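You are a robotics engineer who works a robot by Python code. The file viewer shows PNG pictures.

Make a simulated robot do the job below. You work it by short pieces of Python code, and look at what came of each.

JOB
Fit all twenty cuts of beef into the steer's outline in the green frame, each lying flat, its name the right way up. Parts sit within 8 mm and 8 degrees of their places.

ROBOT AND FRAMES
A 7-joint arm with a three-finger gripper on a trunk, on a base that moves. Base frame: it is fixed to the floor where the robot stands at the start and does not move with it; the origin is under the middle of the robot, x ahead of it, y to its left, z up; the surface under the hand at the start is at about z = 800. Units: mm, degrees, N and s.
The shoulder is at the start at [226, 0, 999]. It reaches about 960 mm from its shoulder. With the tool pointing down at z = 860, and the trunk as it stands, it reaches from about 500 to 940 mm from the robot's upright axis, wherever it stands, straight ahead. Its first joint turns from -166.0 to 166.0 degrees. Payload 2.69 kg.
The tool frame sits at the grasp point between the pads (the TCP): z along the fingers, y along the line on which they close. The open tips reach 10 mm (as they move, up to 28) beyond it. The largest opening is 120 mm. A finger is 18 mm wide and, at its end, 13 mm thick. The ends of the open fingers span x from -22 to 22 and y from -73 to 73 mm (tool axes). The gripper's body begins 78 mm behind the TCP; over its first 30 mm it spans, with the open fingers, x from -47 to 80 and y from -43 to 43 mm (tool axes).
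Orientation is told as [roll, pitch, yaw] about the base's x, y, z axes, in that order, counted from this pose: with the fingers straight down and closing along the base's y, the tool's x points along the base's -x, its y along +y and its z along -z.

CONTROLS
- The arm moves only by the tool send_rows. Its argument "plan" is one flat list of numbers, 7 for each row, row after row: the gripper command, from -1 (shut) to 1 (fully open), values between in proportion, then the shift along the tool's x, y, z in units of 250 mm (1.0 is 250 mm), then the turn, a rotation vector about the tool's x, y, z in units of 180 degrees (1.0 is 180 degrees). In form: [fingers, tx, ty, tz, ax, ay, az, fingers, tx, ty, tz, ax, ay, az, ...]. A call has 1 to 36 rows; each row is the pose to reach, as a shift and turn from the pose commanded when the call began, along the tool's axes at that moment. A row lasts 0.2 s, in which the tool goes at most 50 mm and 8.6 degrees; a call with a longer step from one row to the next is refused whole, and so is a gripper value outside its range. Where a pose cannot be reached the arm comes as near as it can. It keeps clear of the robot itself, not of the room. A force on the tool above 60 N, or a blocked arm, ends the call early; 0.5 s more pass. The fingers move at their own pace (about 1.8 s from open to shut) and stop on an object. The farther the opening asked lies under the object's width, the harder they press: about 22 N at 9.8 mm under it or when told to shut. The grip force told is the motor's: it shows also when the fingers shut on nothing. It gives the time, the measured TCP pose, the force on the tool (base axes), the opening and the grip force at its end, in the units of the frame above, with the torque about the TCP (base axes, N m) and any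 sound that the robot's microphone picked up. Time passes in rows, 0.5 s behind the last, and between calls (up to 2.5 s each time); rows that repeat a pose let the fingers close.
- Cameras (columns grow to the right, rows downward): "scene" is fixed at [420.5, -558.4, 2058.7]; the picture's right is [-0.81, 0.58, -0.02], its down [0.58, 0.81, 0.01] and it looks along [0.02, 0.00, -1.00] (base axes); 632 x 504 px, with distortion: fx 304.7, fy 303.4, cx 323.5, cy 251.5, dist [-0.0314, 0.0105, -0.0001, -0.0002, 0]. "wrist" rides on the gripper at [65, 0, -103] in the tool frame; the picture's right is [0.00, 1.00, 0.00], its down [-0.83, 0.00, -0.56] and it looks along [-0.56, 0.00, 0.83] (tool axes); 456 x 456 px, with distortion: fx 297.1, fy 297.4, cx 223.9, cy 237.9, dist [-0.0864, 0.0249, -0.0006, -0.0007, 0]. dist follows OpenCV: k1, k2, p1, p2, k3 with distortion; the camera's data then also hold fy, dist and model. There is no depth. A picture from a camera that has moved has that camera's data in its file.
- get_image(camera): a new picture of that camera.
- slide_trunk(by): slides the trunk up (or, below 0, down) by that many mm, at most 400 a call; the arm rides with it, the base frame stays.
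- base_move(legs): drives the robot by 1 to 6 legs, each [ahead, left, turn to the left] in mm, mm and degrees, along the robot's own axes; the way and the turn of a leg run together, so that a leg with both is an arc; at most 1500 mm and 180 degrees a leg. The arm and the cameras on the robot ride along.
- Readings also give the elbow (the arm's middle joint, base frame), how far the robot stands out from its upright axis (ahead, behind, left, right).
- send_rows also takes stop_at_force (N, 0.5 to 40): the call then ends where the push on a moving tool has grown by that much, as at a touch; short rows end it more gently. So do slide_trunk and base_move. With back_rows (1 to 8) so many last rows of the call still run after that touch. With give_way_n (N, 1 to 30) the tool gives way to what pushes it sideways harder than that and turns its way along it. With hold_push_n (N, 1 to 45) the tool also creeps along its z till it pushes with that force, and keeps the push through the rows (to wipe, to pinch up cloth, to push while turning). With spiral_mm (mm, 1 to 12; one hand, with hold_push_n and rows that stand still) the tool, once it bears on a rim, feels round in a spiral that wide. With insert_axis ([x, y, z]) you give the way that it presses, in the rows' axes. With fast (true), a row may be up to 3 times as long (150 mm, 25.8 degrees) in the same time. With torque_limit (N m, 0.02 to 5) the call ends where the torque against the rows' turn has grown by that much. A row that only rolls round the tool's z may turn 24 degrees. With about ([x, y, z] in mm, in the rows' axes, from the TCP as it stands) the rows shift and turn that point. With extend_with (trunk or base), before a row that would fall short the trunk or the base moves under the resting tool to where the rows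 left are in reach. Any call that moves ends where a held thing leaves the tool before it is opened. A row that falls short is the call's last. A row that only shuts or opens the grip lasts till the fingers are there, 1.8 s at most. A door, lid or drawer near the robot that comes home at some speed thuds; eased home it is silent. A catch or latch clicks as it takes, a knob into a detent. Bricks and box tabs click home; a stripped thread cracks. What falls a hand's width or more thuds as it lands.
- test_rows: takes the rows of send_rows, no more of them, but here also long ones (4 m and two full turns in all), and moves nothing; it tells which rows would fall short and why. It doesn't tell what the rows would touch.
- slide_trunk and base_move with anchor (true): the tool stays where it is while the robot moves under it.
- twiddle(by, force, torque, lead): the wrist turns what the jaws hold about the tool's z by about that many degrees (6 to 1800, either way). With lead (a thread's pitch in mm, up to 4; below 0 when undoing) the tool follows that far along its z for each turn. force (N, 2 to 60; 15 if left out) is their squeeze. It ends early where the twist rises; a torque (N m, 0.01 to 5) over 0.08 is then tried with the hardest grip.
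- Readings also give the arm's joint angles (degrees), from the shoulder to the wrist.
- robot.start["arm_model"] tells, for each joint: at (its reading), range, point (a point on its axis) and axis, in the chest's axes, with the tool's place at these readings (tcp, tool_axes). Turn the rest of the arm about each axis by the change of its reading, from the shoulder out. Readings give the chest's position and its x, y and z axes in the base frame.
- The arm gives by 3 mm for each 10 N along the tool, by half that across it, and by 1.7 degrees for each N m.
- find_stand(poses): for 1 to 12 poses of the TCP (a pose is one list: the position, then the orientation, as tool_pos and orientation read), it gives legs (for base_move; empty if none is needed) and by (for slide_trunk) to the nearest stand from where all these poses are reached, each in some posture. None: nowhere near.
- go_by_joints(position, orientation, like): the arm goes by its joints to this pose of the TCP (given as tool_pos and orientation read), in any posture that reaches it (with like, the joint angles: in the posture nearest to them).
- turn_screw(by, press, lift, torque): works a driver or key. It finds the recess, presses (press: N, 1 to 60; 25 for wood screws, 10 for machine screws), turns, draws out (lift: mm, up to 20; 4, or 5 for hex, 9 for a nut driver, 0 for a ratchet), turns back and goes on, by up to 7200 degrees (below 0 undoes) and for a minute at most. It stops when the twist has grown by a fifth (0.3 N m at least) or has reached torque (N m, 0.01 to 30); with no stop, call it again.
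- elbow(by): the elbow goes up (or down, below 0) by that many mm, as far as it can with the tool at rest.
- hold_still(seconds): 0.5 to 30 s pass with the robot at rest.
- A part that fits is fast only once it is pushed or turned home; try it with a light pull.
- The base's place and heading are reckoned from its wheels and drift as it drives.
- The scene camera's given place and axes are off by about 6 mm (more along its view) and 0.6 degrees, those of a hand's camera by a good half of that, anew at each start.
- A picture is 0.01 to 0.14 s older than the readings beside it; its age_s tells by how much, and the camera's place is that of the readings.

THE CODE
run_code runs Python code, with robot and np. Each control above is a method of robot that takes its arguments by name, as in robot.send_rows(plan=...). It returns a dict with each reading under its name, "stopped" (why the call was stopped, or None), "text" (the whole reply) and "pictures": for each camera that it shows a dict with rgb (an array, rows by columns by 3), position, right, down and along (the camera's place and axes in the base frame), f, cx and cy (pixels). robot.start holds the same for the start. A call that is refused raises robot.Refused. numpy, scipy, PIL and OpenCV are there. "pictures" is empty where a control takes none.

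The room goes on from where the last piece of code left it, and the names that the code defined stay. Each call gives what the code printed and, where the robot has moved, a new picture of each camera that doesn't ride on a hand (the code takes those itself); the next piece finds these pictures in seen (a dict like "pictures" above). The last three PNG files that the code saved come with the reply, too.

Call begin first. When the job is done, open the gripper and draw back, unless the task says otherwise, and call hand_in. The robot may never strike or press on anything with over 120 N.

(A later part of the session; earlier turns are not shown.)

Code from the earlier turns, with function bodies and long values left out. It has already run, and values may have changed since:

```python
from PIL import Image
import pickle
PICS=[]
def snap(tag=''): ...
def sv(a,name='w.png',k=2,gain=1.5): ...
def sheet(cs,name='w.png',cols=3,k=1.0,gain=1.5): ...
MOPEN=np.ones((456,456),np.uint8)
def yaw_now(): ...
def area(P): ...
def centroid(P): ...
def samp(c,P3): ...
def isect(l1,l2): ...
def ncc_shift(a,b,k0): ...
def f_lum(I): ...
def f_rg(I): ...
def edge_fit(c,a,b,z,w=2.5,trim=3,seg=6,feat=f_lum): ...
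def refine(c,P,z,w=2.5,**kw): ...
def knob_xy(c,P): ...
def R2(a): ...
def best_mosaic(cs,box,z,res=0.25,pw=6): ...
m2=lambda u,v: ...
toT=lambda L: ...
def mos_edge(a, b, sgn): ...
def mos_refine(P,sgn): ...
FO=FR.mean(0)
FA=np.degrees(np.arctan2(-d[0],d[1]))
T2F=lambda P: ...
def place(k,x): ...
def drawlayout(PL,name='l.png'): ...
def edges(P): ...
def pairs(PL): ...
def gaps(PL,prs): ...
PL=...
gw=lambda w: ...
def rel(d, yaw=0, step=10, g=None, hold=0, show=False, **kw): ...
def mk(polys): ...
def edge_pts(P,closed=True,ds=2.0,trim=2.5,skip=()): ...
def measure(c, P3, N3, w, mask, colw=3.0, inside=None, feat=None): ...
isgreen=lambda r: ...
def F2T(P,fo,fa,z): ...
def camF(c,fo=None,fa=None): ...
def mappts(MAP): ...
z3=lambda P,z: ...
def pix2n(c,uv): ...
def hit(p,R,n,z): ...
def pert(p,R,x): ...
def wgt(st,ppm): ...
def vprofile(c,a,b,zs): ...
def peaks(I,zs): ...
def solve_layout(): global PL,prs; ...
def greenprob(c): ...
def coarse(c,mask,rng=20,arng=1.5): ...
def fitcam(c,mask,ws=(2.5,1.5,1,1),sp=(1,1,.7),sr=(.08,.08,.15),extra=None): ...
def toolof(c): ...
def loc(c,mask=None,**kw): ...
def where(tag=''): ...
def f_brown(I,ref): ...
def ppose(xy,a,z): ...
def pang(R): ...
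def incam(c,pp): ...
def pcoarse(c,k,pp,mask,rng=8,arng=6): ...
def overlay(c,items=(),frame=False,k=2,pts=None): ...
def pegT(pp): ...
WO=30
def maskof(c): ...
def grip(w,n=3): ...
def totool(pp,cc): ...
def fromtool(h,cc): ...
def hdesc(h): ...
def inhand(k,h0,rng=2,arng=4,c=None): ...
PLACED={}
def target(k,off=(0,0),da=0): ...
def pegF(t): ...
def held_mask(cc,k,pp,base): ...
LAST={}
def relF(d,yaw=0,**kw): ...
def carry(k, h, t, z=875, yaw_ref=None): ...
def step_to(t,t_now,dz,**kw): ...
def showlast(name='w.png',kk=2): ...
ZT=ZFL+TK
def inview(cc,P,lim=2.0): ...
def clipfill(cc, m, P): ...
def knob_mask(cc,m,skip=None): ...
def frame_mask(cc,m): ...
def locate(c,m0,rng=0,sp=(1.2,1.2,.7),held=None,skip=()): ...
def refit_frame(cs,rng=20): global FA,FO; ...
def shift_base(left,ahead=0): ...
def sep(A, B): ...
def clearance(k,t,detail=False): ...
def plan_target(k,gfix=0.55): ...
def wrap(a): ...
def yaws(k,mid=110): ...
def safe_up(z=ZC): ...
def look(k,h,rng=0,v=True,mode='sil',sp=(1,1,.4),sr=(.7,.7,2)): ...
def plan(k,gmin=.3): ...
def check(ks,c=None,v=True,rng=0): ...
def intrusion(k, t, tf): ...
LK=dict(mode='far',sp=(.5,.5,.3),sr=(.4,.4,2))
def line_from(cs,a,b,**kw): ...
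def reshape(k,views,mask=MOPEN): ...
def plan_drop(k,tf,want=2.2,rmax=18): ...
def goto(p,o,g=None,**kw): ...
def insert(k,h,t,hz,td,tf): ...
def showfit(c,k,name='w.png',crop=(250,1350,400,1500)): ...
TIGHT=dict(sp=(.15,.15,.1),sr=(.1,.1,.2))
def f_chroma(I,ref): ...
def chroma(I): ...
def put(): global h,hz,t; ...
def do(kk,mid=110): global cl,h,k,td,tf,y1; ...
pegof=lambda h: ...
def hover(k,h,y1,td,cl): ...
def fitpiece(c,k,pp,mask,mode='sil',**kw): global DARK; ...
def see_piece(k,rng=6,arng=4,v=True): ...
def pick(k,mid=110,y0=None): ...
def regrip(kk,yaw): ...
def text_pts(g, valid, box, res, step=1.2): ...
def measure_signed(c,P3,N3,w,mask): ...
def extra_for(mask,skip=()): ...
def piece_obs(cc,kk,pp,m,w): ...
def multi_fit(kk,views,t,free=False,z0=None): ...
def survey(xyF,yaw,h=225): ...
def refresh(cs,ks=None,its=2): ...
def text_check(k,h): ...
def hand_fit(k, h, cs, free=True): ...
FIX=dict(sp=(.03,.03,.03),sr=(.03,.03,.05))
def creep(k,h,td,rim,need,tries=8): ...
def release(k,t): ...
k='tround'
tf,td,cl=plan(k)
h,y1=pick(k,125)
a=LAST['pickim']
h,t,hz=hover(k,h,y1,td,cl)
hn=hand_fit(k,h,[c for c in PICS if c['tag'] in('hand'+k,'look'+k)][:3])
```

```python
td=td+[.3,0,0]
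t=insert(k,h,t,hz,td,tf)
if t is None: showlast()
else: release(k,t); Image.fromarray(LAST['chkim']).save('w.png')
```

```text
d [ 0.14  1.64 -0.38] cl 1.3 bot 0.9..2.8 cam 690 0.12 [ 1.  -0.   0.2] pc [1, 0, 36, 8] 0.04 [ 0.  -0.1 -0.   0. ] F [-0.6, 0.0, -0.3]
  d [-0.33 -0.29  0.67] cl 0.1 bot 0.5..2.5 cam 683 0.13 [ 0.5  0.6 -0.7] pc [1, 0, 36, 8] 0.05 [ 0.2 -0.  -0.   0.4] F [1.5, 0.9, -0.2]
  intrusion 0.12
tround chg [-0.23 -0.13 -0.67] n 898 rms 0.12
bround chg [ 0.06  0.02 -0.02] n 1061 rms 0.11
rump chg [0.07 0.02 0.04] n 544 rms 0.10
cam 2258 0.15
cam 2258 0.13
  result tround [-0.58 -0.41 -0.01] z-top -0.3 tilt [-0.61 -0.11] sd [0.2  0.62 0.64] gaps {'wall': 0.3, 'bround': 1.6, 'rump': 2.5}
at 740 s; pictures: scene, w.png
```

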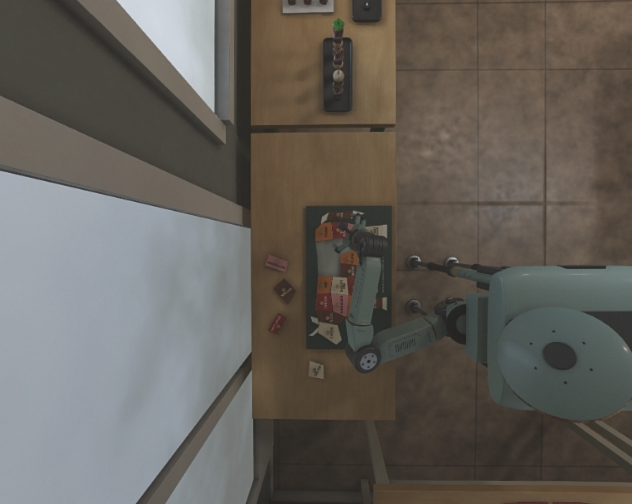

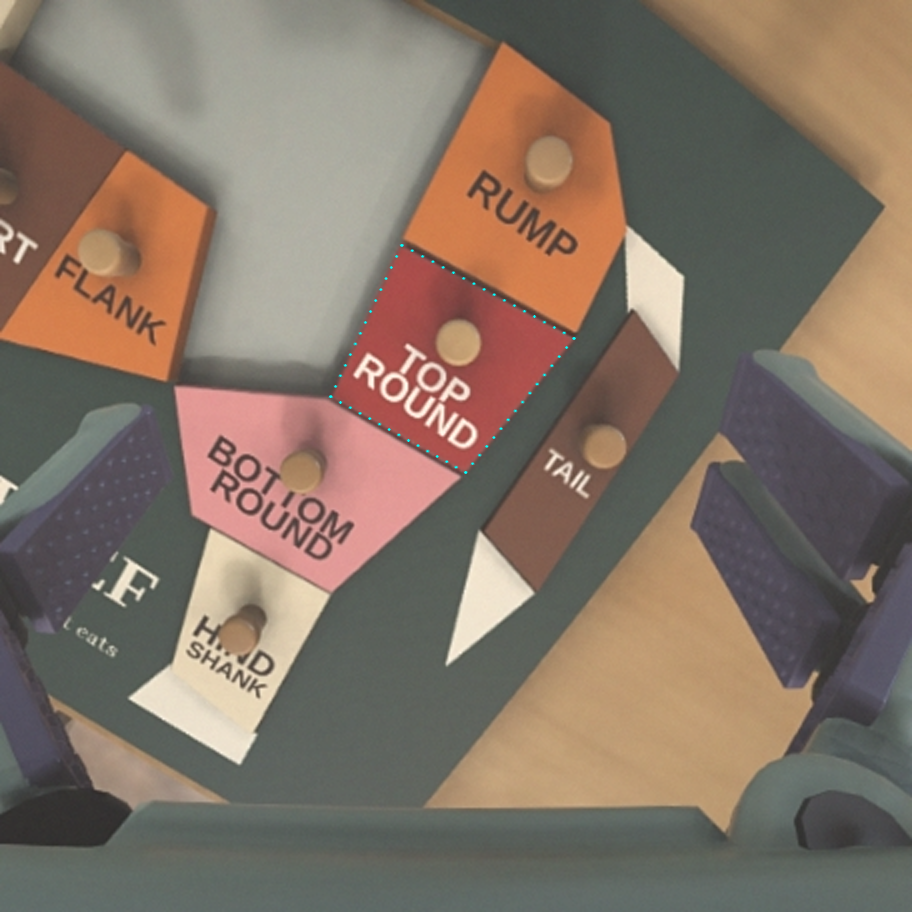

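```python
refresh(PICS[-2:],['flank','skirt'],1)
k='tritip'; tf,td,cl=plan(k)
h,y1=pick(k,115); a=LAST['pickim']
h,t,hz=hover(k,h,y1,td,cl); print(hdesc(h)); text_check(k,h); hn=hand_fit(k,h,[c for c in PICS if c['tag'] in('hand'+k,'look'+k)][:3])
sheet([a,overlay(LAST['cc'],[(k,LAST['pp'])],k=3)[150:1050,250:1150]],cols=2,k=.8,gain=1)
```

```text
flank chg [ 0.07  0.07 -0.05] n 481 rms 0.20
cam 2259 0.13
plan tritip final [-0.82  0.12 -0.88] drop [15.37  4.06 -0.88] clear 2.77
err 4.3 0.3 t 743.3 T [742.81 283.14 900.4 ] ori [ -0.2   0.1 101.4] F [-0.3, 0.5, 0.2] w 29.8 0.1 q [-68.9, 104.5, 81.2, 80.9, 76.8, 100.6, 62.7] stop None
pick tritip yaws 101 129 [-68.9, 104.5, 81.2, 80.9, 76.8, 100.6, 62.7]
  tritip peg-tcp [ -1.76  -2.54 -88.51] moved [-1.7 -0.4 -0.3] 0.2 n [3, 36, 37, 26] 0.05 top
  tritip peg-tcp [ -0.04   0.14 -31.6 ] moved [-0.2  0.9 -0.3] 0.1 n [0, 18, 19, 23] 0.05 top
  width 13.4 21.7 [0.1, -0.4, -0.5]
  in hand peg [-0.8   1.12 32.  ] ang -131.73 tilt(x,y) [-0.4   0.06] [3, 16, 20, 7] 0.09 turn -0.8
  accepted
  d [13.42  3.12 -1.52] cl 1.8 bot 45.1..45.9 cam 1508 0.13 [ 0.6 -2.7  0.5] pc [4, 17, 18, 6] 0.14 [ 0.4  0.1 -0.2 -0.5] F [0.9, 0.1, 0.5]
  d [15.87  4.75 -0.93] cl 2.3 bot 33.4..34.1 cam 1474 0.13 [ 1.   0.8 -0.1] pc [4, 18, 14, 6] 0.11 [ 0.7  0.   0.1 -0.4] F [0.7, -0.2, -1.1]
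  d [15.94  3.54 -0.83] cl 2.2 bot 16.7..17.4 cam 1414 0.13 [1.6 0.3 0.3] pc [5, 16, 20, 6] 0.14 [ 0.1 -0.1  0.   0.1] F [0.5, 0.0, -0.7]
  d [15.03  4.42 -0.8 ] cl 2.4 bot 12.3..13.0 cam 1378 0.13 [ 0.8  0.2 -0.5] pc [5, 19, 20, 6] 0.13 [ 0.1 -0.1  0.   0.1] F [-0.1, 0.7, -0.5]
peg [-0.33  0.63 31.91] ang -132.15 tilt(x,y) [-0.49 -0.12]
  text offset [-0.47  0.06] 27
  free fit peg [-0.64  0.89 31.9 ] ang -132.04 tilt(x,y) [-0.57  0.61] n 173 rms 0.14 sd [0.21 0.06 0.49 1.01 0.85 0.17]
at 758 s; pictures: scene, w.png
```

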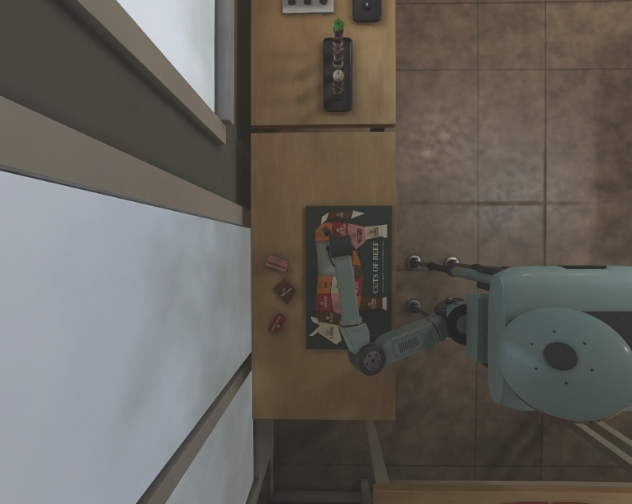

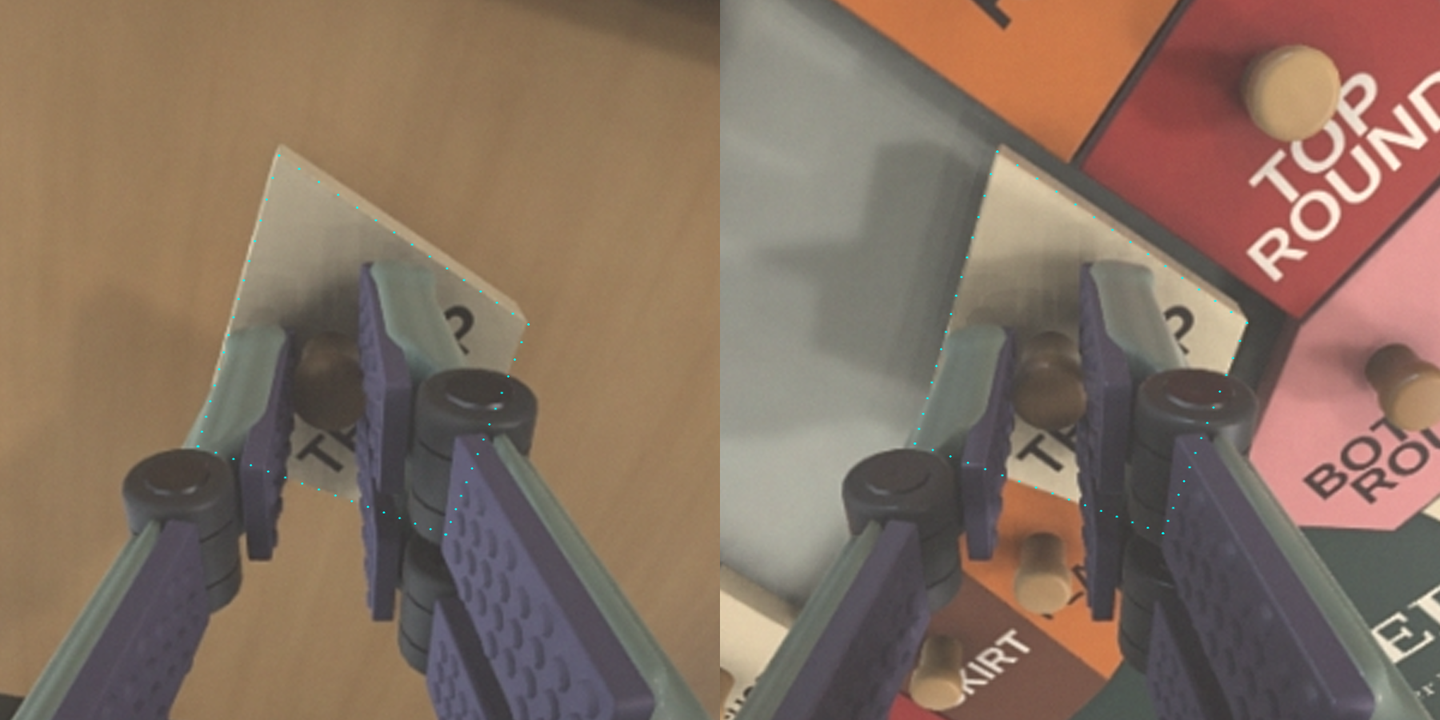

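```python
h=hn; tf=PL[k]+[-1.6,-.3,-.5]; print(clearance(k,tf,True))
t=insert(k,h,t,hz,td,tf)
if t is None: showlast()
else: release(k,t); Image.fromarray(LAST['chkim']).save('w.png')
```

```text
{'wall': 0.022043603599539222, 'tail': np.float64(76.31874305418611), 'hshank': np.float64(53.091047782530424), 'bround': np.float64(0.4548587384367302), 'rump': np.float64(3.907785624232392), 'flank': np.float64(1.929909155252993), 'skirt': np.float64(36.50982287033585), 'tround': np.float64(1.681516043809302)}
  d [15.03  3.94 -0.41] cl 2.8 bot 1.5..2.4 cam 1290 0.14 [ 0.5 -0.1 -0.3] pc [5, 26, 20, 6] 0.06 [ 0.4 -0.4  0.3  0.4] F [-0.2, 0.3, -1.4]
  d [ 0.66  1.28 -0.46] cl 1.1 bot 1.4..2.3 cam 1363 0.13 [ 0.6  0.9 -1. ] pc [5, 26, 20, 6] 0.05 [ 0.4 -0.4  0.3  0.4] F [0.3, 0.6, -0.2]
  d [-0.72 -0.7  -0.42] cl 0.9 bot 1.2..2.1 cam 1358 0.14 [0.3 0.5 0.4] pc [5, 26, 20, 6] 0.05 [ 0.4 -0.4  0.2  0.4] F [-0.2, -0.5, -0.1]
  d [-1.55 -0.58 -0.41] cl 0.3 bot -0.0..0.9 cam 1358 0.14 [ 0.3 -0.4  0.5] pc [5, 26, 20, 6] 0.05 [ 0.4 -0.3  0.2  0.4] F [0.0, 0.3, -0.8]
  intrusion 0.00
tritip chg [-0.05  0.03  0.24] n 614 rms 0.10
bround chg [-0.02 -0.02  0.09] n 1076 rms 0.09
flank chg [ 0.01 -0.02  0.06] n 528 rms 0.18
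tround chg [-0.01 -0.    0.04] n 844 rms 0.11
cam 3008 0.12
cam 3006 0.11
  result tritip [-1.62 -0.55 -0.17] z-top -0.6 tilt [0.16 0.59] sd [0.21 0.78 0.62] gaps {'wall': 0.3, 'bround': 0.5, 'rump': 3.8, 'flank': 2.0, 'tround': 1.3}
at 777 s; pictures: scene, w.png
```

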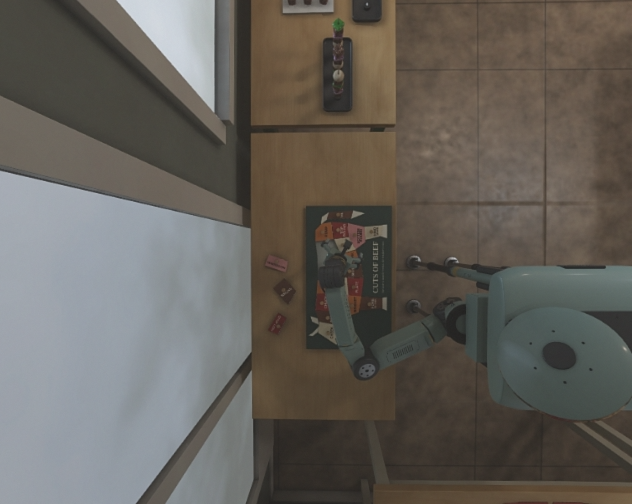

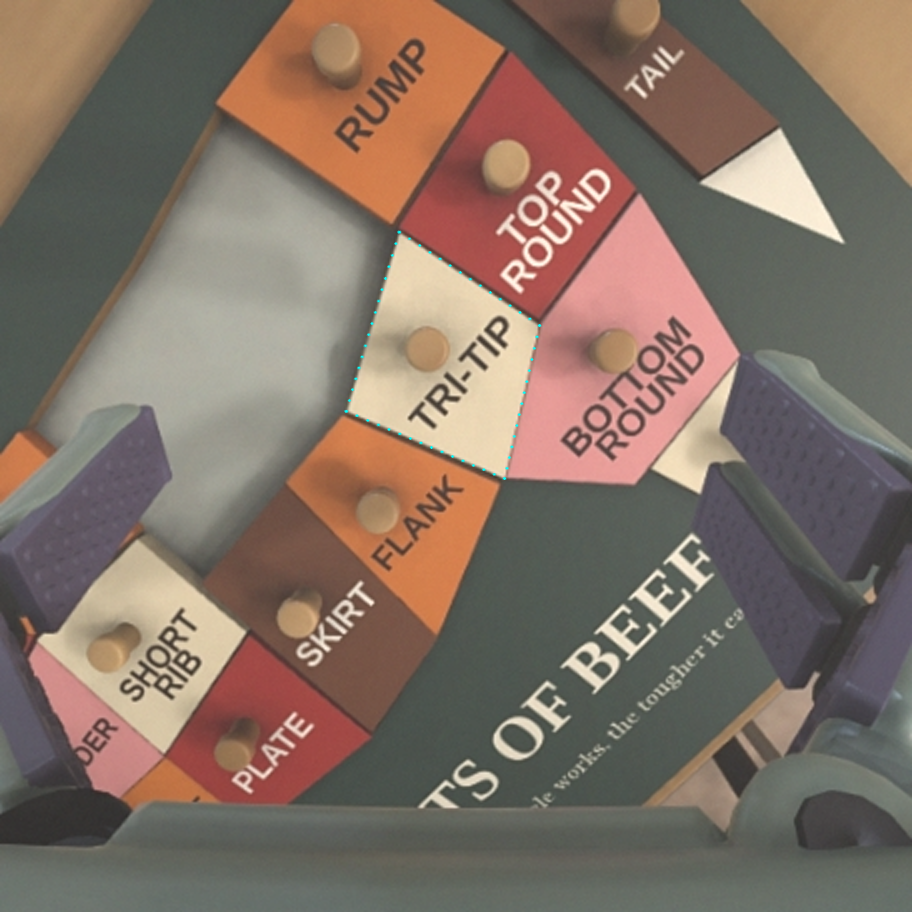

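```python
plan_target.__defaults__=(0.45,)
k='sirloin'; tf,td,cl=plan(k); print(clearance(k,tf,True))
h,y1=pick(k,110); a=LAST['pickim']
h,t,hz=hover(k,h,y1,td,cl); print(hdesc(h)); text_check(k,h); hn=hand_fit(k,h,[c for c in PICS if c['tag'] in('hand'+k,'look'+k)][:3])
sheet([a,overlay(LAST['cc'],[(k,LAST['pp'])],k=3)[150:1050,250:1150]],cols=2,k=.8,gain=1)
```

```text
plan sirloin final [-0.92 -1.01  0.14] drop [-1.42  0.74  0.14] clear 1.92
{'wall': 1.5897350688088838, 'rump': np.float64(0.5965289391429318), 'flank': np.float64(3.756774008424026), 'tround': np.float64(1.4819813107836024), 'tritip': np.float64(1.7187381591674473)}
err 3.4 0.5 t 779.1 T [859.9  -53.22 896.8 ] ori [ 0.3  0.  82.8] F [0.3, -0.7, -0.7] w 30.2 0.0 q [-24.2, 102.6, 83.2, 60.5, 82.0, 102.2, 57.6] stop None
pick sirloin yaws 83 137 [-24.2, 102.6, 83.2, 60.5, 82.0, 102.2, 57.6]
  sirloin peg-tcp [ -2.46  -0.9  -85.27] moved [-0.4  0.8  0.6] 0.3 n [0, 43, 23, 29] 0.29 sil
  sirloin peg-tcp [ -0.64   0.69 -31.07] moved [-0.4  0.2  0.5] -0.2 n [0, 21, 32, 31] 0.21 sil
  width 14.0 21.7 [0.0, 0.3, 0.7]
  in hand peg [-0.96  0.47 31.33] ang -139.19 tilt(x,y) [ 0.09 -0.45] [0, 27, 30, 18] 0.18 turn -1.0
  accepted
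  d [-2.58 -0.43  0.14] cl 0.4 bot 46.7..47.1 cam 1192 0.14 [-0.1 -1.9  0.3] pc [0, 34, 35, 13] 0.11 [ 0.2 -0.8  0.5 -0. ] F [1.9, 0.6, 0.0]
  d [-1.32 -0.08 -0.08] cl 1.4 bot 31.9..32.6 cam 1154 0.14 [ 0.1 -0.7 -0.5] pc [0, 33, 34, 17] 0.13 [ 0.2 -1.   0.8 -0.2] F [0.3, 0.4, -1.1]
  d [-0.19 -0.31  0.49] cl 0.6 bot 17.7..18.2 cam 1084 0.13 [ 1.  -0.4 -0.6] pc [0, 40, 37, 11] 0.2 [-0.1 -0.1  0.1 -0. ] F [-0.2, -0.2, 0.0]
  d [-1.8   0.33 -0.02] cl 1.6 bot 13.2..13.7 cam 1097 0.13 [ 0.8  0.1 -1. ] pc [0, 38, 35, 14] 0.18 [-0.1 -0.   0.1 -0. ] F [-0.5, -0.9, -0.1]
  d [-1.75  1.54 -0.12] cl 1.4 bot 10.6..11.0 cam 1112 0.13 [ 0.9 -0.4  0. ] pc [0, 31, 36, 18] 0.21 [-0.2  0.2  0.  -0.1] F [-0.4, -0.8, 0.1]
  d [-1.73  0.32  0.41] cl 1.3 bot 11.6..12.0 cam 1104 0.13 [ 0.8 -0.7 -0.8] pc [0, 37, 36, 17] 0.17 [-0.2  0.   0.1 -0.1] F [0.5, -0.4, -0.7]
  d [-1.76  0.29  0.38] cl 1.3 bot 11.5..12.0 cam 1105 0.13 [ 1.  -0.6 -0.8] pc [0, 35, 36, 18] 0.2 [-0.2  0.   0.1 -0.1] F [0.0, -0.2, 0.4]
  d [-0.72  0.42 -0.11] cl 1.4 bot 11.3..11.8 cam 1083 0.13 [ 0.8 -0.4 -0.2] pc [0, 35, 37, 18] 0.2 [-0.2  0.1  0.1 -0.1] F [0.1, -0.3, -0.8]
  d [-1.75  1.46 -0.18] cl 1.5 bot 11.2..11.6 cam 1126 0.13 [ 1.2 -0.9 -0.8] pc [0, 30, 37, 18] 0.15 [-0.2  0.2  0.  -0.2] F [-0.9, -0.1, -0.6]
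peg [-0.28  1.   30.81] ang -139.24 tilt(x,y) [-0.06  0.08]
  text offset [0.36 0.41] 49
  free fit peg [-0.1   0.56 30.41] ang -139.33 tilt(x,y) [-0.04 -0.39] n 180 rms 0.09 sd [0.44 0.2  0.75 1.4  0.53 0.63]
at 797 s; pictures: scene, w.png
```

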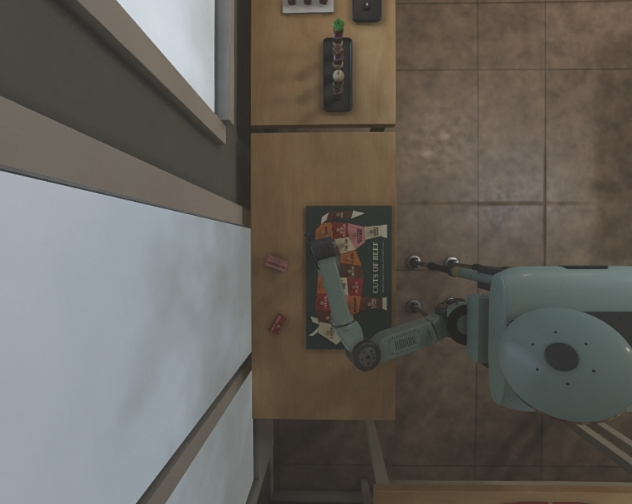

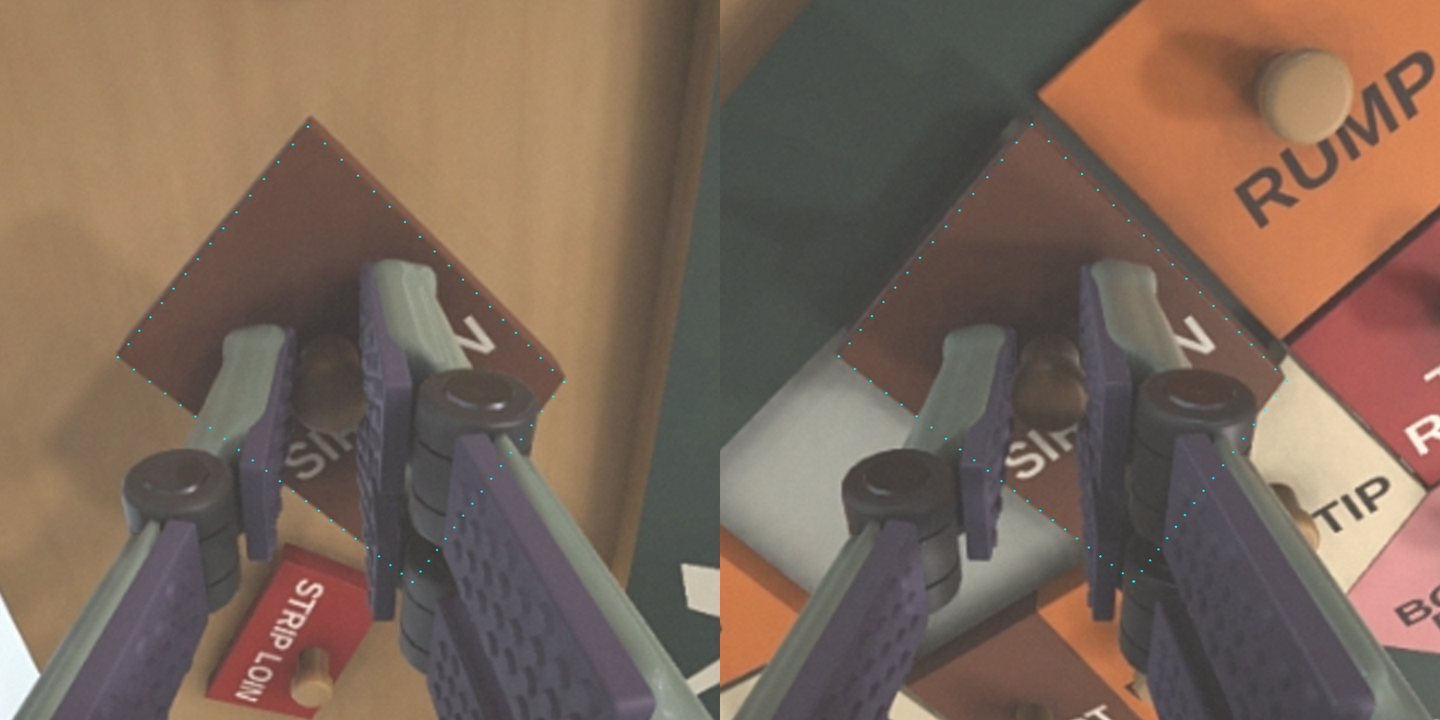

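```python
h=hn
t,hz,r=creep(k,h,td,9.5,1.3); text_check(k,h); hq=hand_fit(k,h,PICS[-1:])
assert hz<7.5 and not r['stopped'] and np.abs(pegof(hq)-pegof(h))[:2].max()<.7
tf=PL[k]+[-.6,-1.3,0]
t=insert(k,h,t,hz,t,tf)
if t is None: showlast()
else: release(k,t); Image.fromarray(LAST['chkim']).save('w.png')
```

```text
d [-1.18  1.5  -0.06] cl 1.7 bot 11.6..12.0 cam 1133 0.12 [ 1.2 -0.8 -0.8] pc [0, 25, 11, 18] 0.5 [-0. -0. -0.  0.] F [-0.9, -0.1, -0.6]
  d [-1.11  0.46  0.44] cl 1.5 bot 10.4..10.8 cam 1090 0.13 [ 1.3 -0.2  0.2] pc [0, 33, 4, 18] 0.42 [-0. -0. -0. -0.] F [0.3, 0.1, -0.5]
  d [-0.93  1.05  0.42] cl 1.2 bot 5.9..6.2 cam 1035 0.13 [ 0.5 -0.5  0.2] pc [0, 21, 5, 18] 0.62 [-0.  0.  0. -0.] F [-0.1, 0.5, 0.0]
  text offset [0.07 0.01] 47
  free fit peg [-0.08  0.63 30.42] ang -139.57 tilt(x,y) [-0.03 -0.15] n 62 rms 0.06 sd [0.61 0.27 1.03 1.82 0.86 0.83]
  d [-0.85  0.84  0.33] cl 1.2 bot 2.3..2.7 cam 1028 0.13 [ 0.9 -0.1 -0.4] pc [0, 0, 0, 18] 0.06 [ 0.  -0.1 -0.  -0.1] F [0.1, -0.1, -0.2]
  d [-0.61 -0.97 -0.52] cl 0.2 bot 0.1..0.6 cam 968 0.13 [-0.3  0.5  0.3] pc [0, 0, 0, 18] 0.05 [ 0.  -0.1 -0.  -0.5] F [1.1, -0.4, 1.0]
  d [-0.65 -1.04 -0.48] cl 0.1 bot 0.1..0.5 cam 966 0.13 [-0.2  0.5  0.3] pc [0, 0, 0, 18] 0.06 [ 0.  -0.2 -0.  -0.4] F [0.3, -0.4, 1.9]
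  d [-0.73 -0.99 -0.45] cl 0.2 bot 0.1..0.6 cam 1011 0.14 [ 0.9 -0.4  0.2] pc [0, 0, 0, 18] 0.07 [ 0.  -0.1 -0.  -0.9] F [0.1, -1.1, 2.8]
  d [-0.84 -1.3  -0.12] cl 0.1 bot 0.0..0.6 cam 995 0.15 [ 0.4 -0.1 -0.2] pc [0, 0, 0, 18] 0.04 [ 0.  -0.1 -0.  -1. ] F [0.4, 1.8, 3.4]
  intrusion 0.13
sirloin chg [-0.1   0.15  0.01] n 766 rms 0.14
rump chg [-0.19 -0.19 -0.13] n 542 rms 0.14
tround chg [0.05 0.03 0.14] n 588 rms 0.10
tritip chg [-0.02 -0.04  0.01] n 573 rms 0.10
cam 2291 0.15
cam 2289 0.13
  result sirloin [-0.98 -1.17 -0.12] z-top 1.1 tilt [ 2.92 -0.05] sd [0.28 0.82 0.59] gaps {'wall': 1.8, 'rump': 0.6, 'flank': 3.7, 'tround': 1.4, 'tritip': 1.9}
at 813 s; pictures: scene, w.png
```

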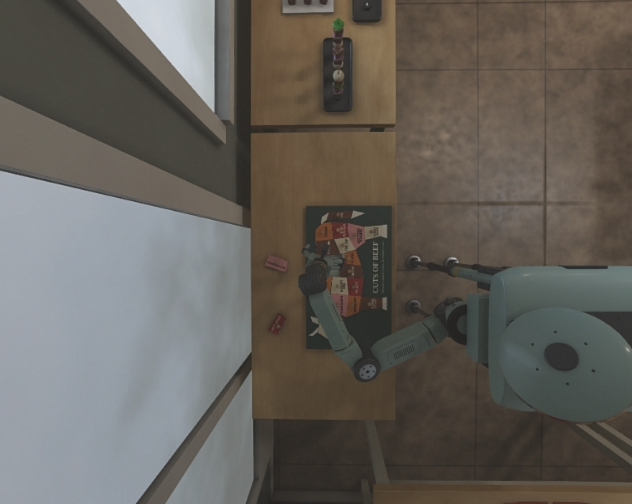

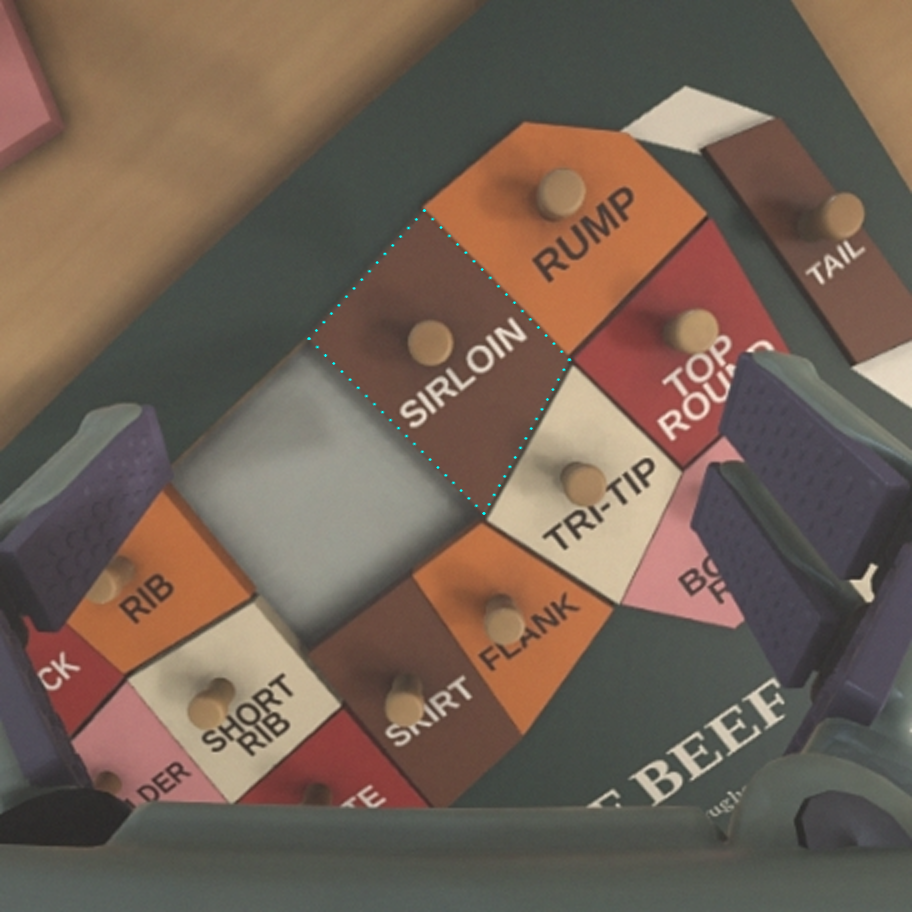

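```python
def oblique(xyF,yaw,z=900,back=70):
    xy=F2T([xyF],FO,FA,0)[0][:2]-R2(yaw)@np.array([back,0]); goto([xy[0],xy[1],z],[0,0,yaw],g=1,hold=5); return snap('obl')
cs=PICS[-2:]+[oblique(PL['sirloin'][:2],y,back=50) for y in(0,120,235)]
vw=[(lambda a:(a[0],a[2]))(locate(c,MOPEN)) for c in cs]
for kk in('sirloin','rump','tritip','tround','flank','skirt'):
    f=multi_fit(kk,vw,PLACED[kk],True); print(kk,'z %.1f'%(f['z']-ZT),'tilt',f['tilt'],'sd',f['sd'][2:5],f['nv'],f['n'],round(f['rms'],2))
refresh(cs,None,1)
sv(cs[-1]['rgb'][120:400,80:380],'w.png',4,1.7)
for kk in('strip','tender'): plan(kk)
```

```text
sirloin z 0.0 tilt [0.15 0.88] sd [0.05 0.14 0.17] 5 1627 0.14
rump z 0.2 tilt [0.09 0.26] sd [0.05 0.14 0.14] 5 1080 0.13
tritip z -0.1 tilt [ 0.22 -0.48] sd [0.06 0.14 0.13] 5 1141 0.13
tround z -0.0 tilt [0.25 0.16] sd [0.06 0.16 0.2 ] 5 1143 0.11
flank z -0.2 tilt [-0.64  0.81] sd [0.09 0.24 0.23] 5 662 0.12
skirt z 0.1 tilt [-0.26  0.49] sd [0.1  0.31 0.33] 3 418 0.12
tail chg [ 0.05 -0.05  0.04] n 300 rms 0.13
rib chg [0.06 0.25 0.17] n 434 rms 0.15
bround chg [0.02 0.01 0.1 ] n 886 rms 0.12
rump chg [ 0.01 -0.04 -0.03] n 1080 rms 0.15
flank chg [-0.06 -0.09 -0.04] n 659 rms 0.17
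skirt chg [ 0.02  0.19 -0.12] n 416 rms 0.13
sribs chg [ 0.02  0.05 -0.11] n 848 rms 0.19
tround chg [-0.02 -0.01 -0.04] n 1142 rms 0.11
tritip chg [-0.02  0.01 -0.02] n 1145 rms 0.13
sirloin chg [-0.03 -0.02 -0.02] n 1612 rms 0.15
cam 833 0.17
plan strip final [0.15 0.18 0.18] drop [-7.92  0.04  0.18] clear 3.08
plan tender final [-0.36  0.89 -0.31] drop [ 1.8   0.17 -0.31] clear 2.38
at 825 s; pictures: scene, w.png
```

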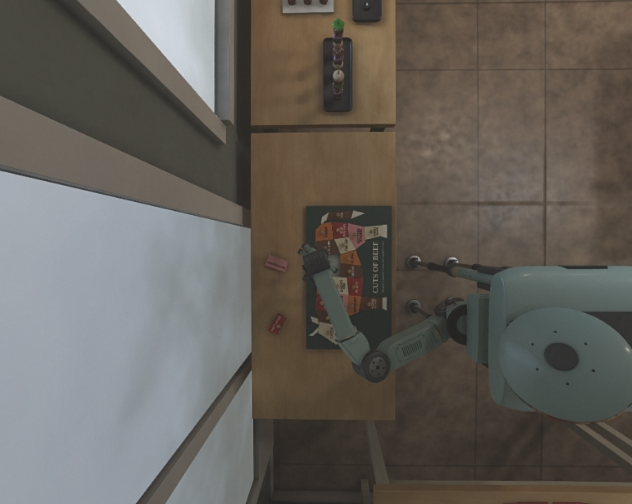

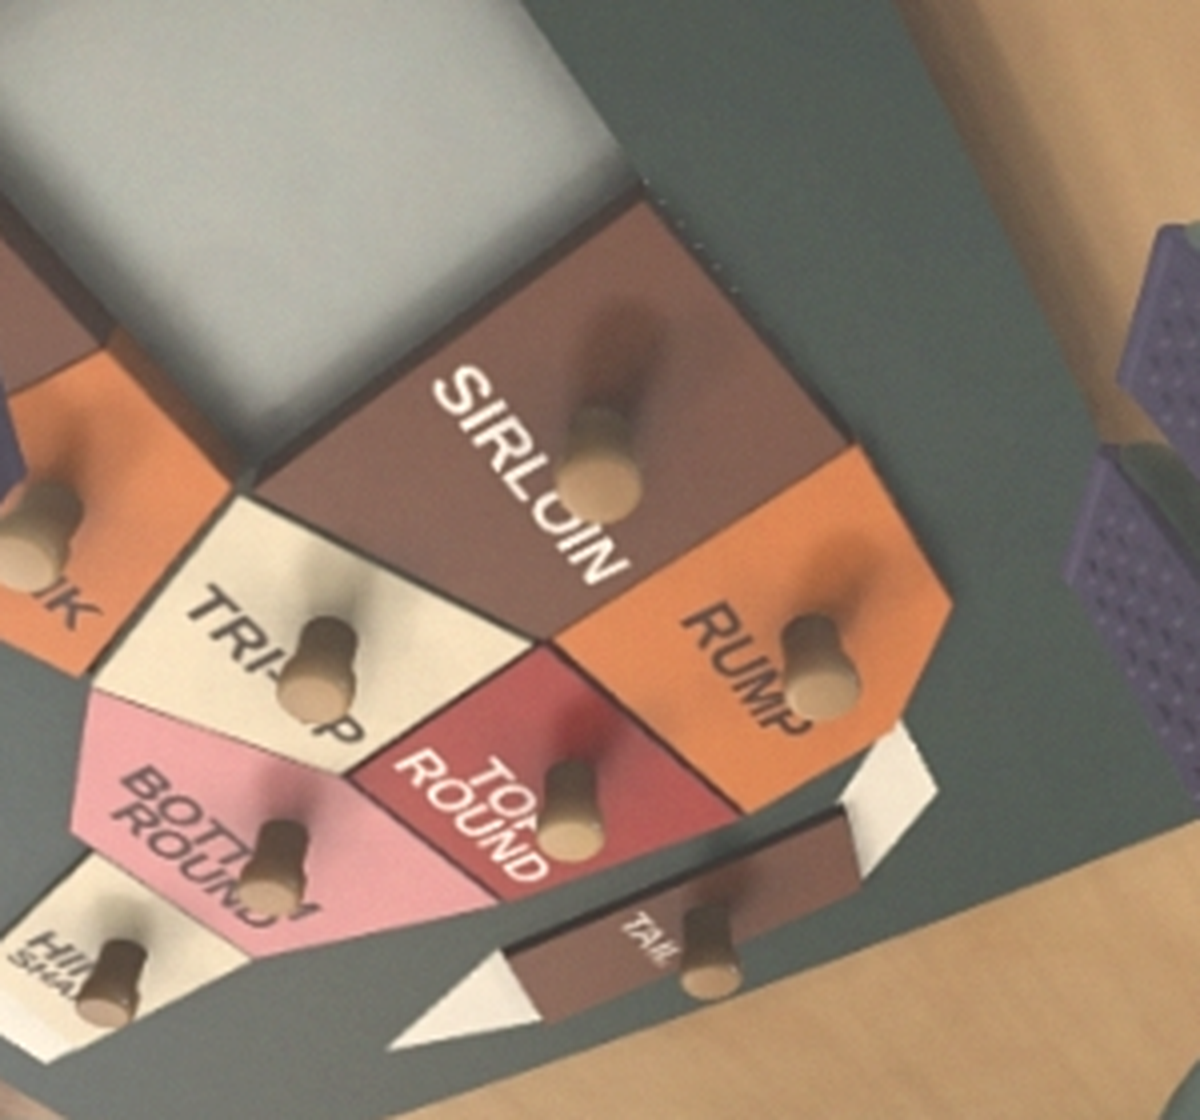

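```python
k='tender'; tf,td,cl=plan(k)
h,y1=pick(k,110); a=LAST['pickim']
h,t,hz=hover(k,h,y1,td,cl); print(hdesc(h)); text_check(k,h); hn=hand_fit(k,h,[c for c in PICS if c['tag'] in('hand'+k,'look'+k)][:3])
sheet([a,overlay(LAST['cc'],[(k,LAST['pp'])],k=3)[150:1050,250:1150]],cols=2,k=.8,gain=1)
```

```text
plan tender final [-0.36  0.89 -0.31] drop [ 1.8   0.17 -0.31] clear 2.38
pick tender yaws 56 164 [-3.8, 102.9, 86.1, 39.3, 84.7, 102.1, 86.2]
  tender peg-tcp [  0.37   0.85 -85.98] moved [-0.5  0.3 -0.4] 0.2 n [11, 52, 11, 26] 0.08 top
  tender peg-tcp [  0.14  -0.61 -31.19] moved [-0.3 -0.   0.1] -0.1 n [10, 9, 8, 21] 0.07 top
  width 13.3 21.7 [0.4, 0.1, -0.5]
  in hand peg [ 0.05  1.   31.42] ang -167.45 tilt(x,y) [-0.02 -0.3 ] [17, 36, 17, 3] 0.11 turn -1.7
  d [ 2.71 -5.12  0.27] cl -3.1 bot 46.0..46.1 cam 493 0.46 [ 0.2 -2.1 -0.5] pc [16, 34, 16, 5] 0.08 [-0.2  0.2  0.2 -0. ] F [-1.2, -0.4, 0.2]
  d [ 1.47  4.04 -0.94] cl -1.5 bot 34.0..34.1 cam 1279 0.18 [ 0.8  0.2 -0.2] pc [16, 35, 17, 6] 0.08 [-0.   0.2  0.2 -0.1] F [0.6, -0.3, -0.6]
Traceback (most recent call last):
  File "code86", line 4, in <module>
    h,t,hz=hover(k,h,y1,td,cl); print(hdesc(h)); text_check(k,h); hn=hand_fit(k,h,[c for c in PICS if c['tag'] in('hand'+k,'look'+k)][:3])
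           ~~~~~^^^^^^^^^^^^^^
  File "code62", line 11, in hover
    t,hz=look(k,h,**kw); assert np.abs(t-td).max()<3.5
                                ^^^^^^^^^^^^^^^^^^^^^^
AssertionError
at 843 s; pictures: scene
```

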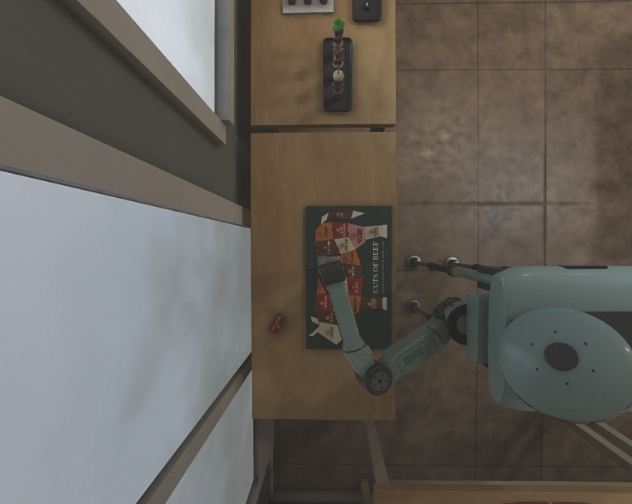

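```python
h=LAST['h']; t,hz=look(k,h,**TIGHT); assert LAST['inf']['rms']<.25
step_to(td,t,27-hz,hold=2,step=3); t,hz=look(k,h,**TIGHT); assert LAST['inf']['rms']<.25 and np.abs(t-td).max()<2.5
step_to(td,t,15-hz,hold=2,step=3,stop_at_force=4); t,hz=look(k,h,**TIGHT)
print(hdesc(h)); text_check(k,h); hn=hand_fit(k,h,PICS[-3:])
Image.fromarray(overlay(LAST['cc'],[(k,LAST['pp'])]+[(kk,ppose(t_,t_[2],ZT)) for kk,t_ in PLACED.items()],k=2.5)).save('w.png')
```

```text
d [ 1.5   4.05 -0.98] cl -1.6 bot 34.0..34.1 cam 1281 0.18 [ 0.8  0.3 -0.2] pc [16, 36, 17, 6] 0.09 [ 0.  0.  0. -0.] F [0.6, -0.3, -0.6]
  d [ 2.23  0.07 -0.55] cl 2.2 bot 26.2..26.3 cam 1256 0.17 [ 1.1 -0.8 -0.8] pc [16, 36, 17, 6] 0.11 [ 0.2  0.  -0.  -0.1] F [-0.1, -0.2, 0.1]
  d [2.1  0.11 0.01] cl 2.3 bot 15.3..15.5 cam 1226 0.19 [0.6 0.3 0.3] pc [16, 35, 17, 6] 0.13 [ 0.2  0.  -0.  -0. ] F [0.0, -0.7, -0.8]
peg [-0.01  0.88 31.23] ang -167.57 tilt(x,y) [ 0.03 -0.25]
  text offset [-0.19  0.15] 19
  free fit peg [-0.19  0.79 31.02] ang -167.52 tilt(x,y) [-0.65 -0.94] n 139 rms 0.08 sd [0.23 0.13 0.28 0.77 0.76 0.43]
at 846 s; pictures: scene, w.png
```

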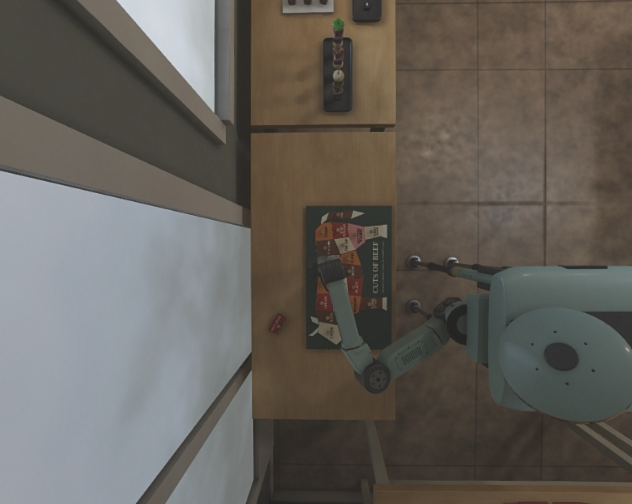

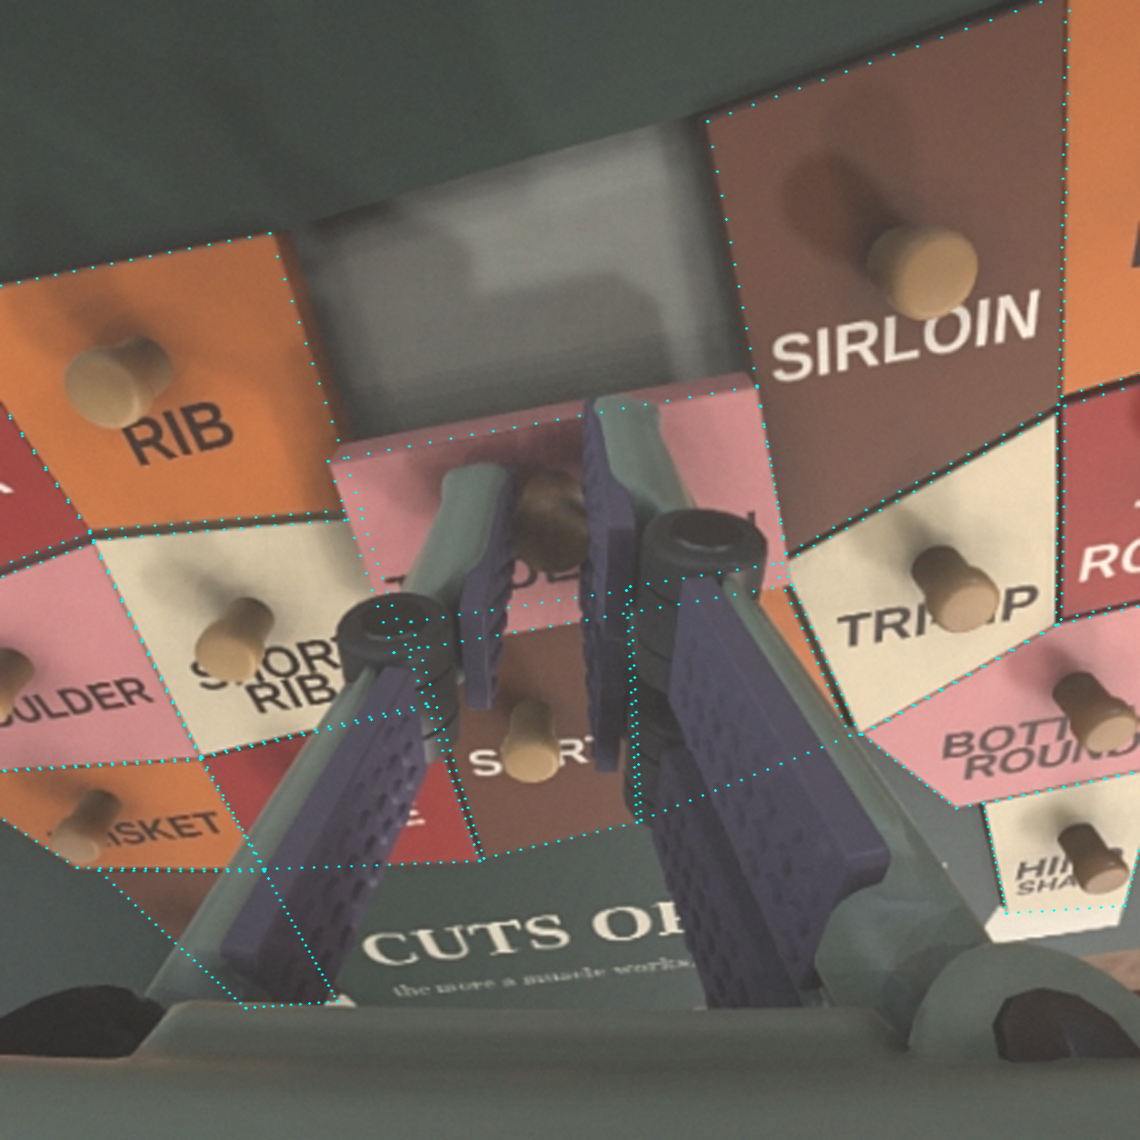

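```python
t,hz,r=creep(k,h,td,9.5,1.6); assert hz<7.5 and not r['stopped']
tf=PL[k]+[-1.6,.3,-.2]
t=insert(k,h,t,hz,t,tf)
if t is None: showlast()
else:
    release(k,t); Image.fromarray(LAST['chkim']).save('w.png')
    refresh(PICS[-2:],None,1); tf,td,cl=plan('strip'); print(clearance('strip',td,True))
```

```text
d [1.93 0.1  0.06] cl 2.3 bot 15.4..15.5 cam 1224 0.19 [0.7 0.3 0.3] pc [16, 32, 17, 6] 0.24 [ 0. -0. -0. -0.] F [0.0, -0.7, -0.8]
  d [2.01 0.06 0.05] cl 2.2 bot 13.1..13.3 cam 1211 0.19 [0.2 0.5 0.2] pc [16, 32, 17, 6] 0.18 [ 0.  0. -0. -0.] F [0.3, 0.5, -0.6]
  d [ 2.13  0.12 -0.46] cl 2.3 bot 10.5..10.7 cam 1223 0.17 [ 0.7 -0.  -0.3] pc [16, 35, 17, 6] 0.16 [ 0.  0. -0. -0.] F [-1.0, -0.3, 0.0]
  d [ 1.21  0.06 -0.46] cl 2.0 bot 7.0..7.1 cam 1234 0.18 [ 0.4 -0.2 -0.6] pc [16, 34, 17, 6] 0.13 [ 0. -0. -0. -0.] F [0.3, 0.0, -0.2]
  d [ 1.25 -0.08 -0.25] cl 1.9 bot 0.6..0.7 cam 1220 0.18 [ 0.8 -0.5  0.2] pc [16, 0, 16, 5] 0.03 [-0.   0.  -0.1  0.2] F [0.5, -0.2, -0.1]
  d [-0.64 -0.09 -0.32] cl 0.1 bot 0.6..0.7 cam 1260 0.18 [ 0.3 -0.3 -0.2] pc [16, 0, 17, 6] 0.03 [ 0.1  0.  -0.1  0.1] F [0.5, 0.1, -0.2]
  d [-1.67 -0.1  -0.32] cl -1.0 bot 0.4..0.5 cam 1270 0.17 [-0.5  0.9  0. ] pc [16, 0, 17, 6] 0.04 [ 0.   0.  -0.1  0.1] F [0.2, 0.4, -0.9]
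  intrusion 0.03
tender chg [0.24 0.52 0.15] n 1012 rms 0.12
rib chg [-0.06 -0.11 -0.22] n 436 rms 0.14
flank chg [-0.22 -0.07  0.56] n 473 rms 0.12
skirt chg [-0.74 -0.09  0.52] n 473 rms 0.17
tritip chg [-0.01 -0.11 -0.  ] n 493 rms 0.14
sirloin chg [-0.01 -0.14  0.08] n 682 rms 0.13
cam 3162 0.22
cam 3173 0.14
  result tender [-1.41  0.46 -0.16] z-top -0.5 tilt [0.08 0.9 ] sd [0.16 0.38 0.75] gaps {'rib': 2.4, 'flank': 0.3, 'skirt': 0.1, 'sribs': 2.5, 'tritip': 2.0, 'sirloin': 3.2}
chuck chg [ 0.02  0.18 -0.08] n 326 rms 0.11
brisket chg [-0.    0.23  0.  ] n 276 rms 0.11
shoulder chg [ 0.04  0.22 -0.05] n 224 rms 0.15
plate chg [ 0.02  0.28 -0.03] n 430 rms 0.14
rib chg [-0.    0.02  0.  ] n 436 rms 0.14
bround chg [-0.06 -0.13 -0.04] n 377 rms 0.09
rump chg [-0.06 -0.09  0.12] n 269 rms 0.16
flank chg [0.   0.01 0.01] n 472 rms 0.12
skirt chg [-0.    0.02 -0.  ] n 468 rms 0.17
sribs chg [0.02 0.14 0.1 ] n 906 rms 0.16
tround chg [-0.   -0.16 -0.06] n 207 rms 0.10
tritip chg [0.01 0.01 0.  ] n 493 rms 0.13
sirloin chg [0.01 0.02 0.01] n 682 rms 0.13
tender chg [0.   0.02 0.  ] n 1012 rms 0.11
cam 3174 0.14
plan strip final [-0.84  0.11 -0.01] drop [-0.89  0.06 -0.01] clear 1.59
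{'wall': 1.5909062037895807, 'rib': np.float64(2.6513969375806132), 'flank': np.float64(47.58845362764528), 'skirt': np.float64(49.019692102237116), 'sribs': np.float64(18.806954050945862), 'tritip': np.float64(46.32745109520421), 'sirloin': np.float64(2.746675193898379), 'tender': np.float64(1.6317240379336844)}
at 864 s; pictures: scene, w.png
```

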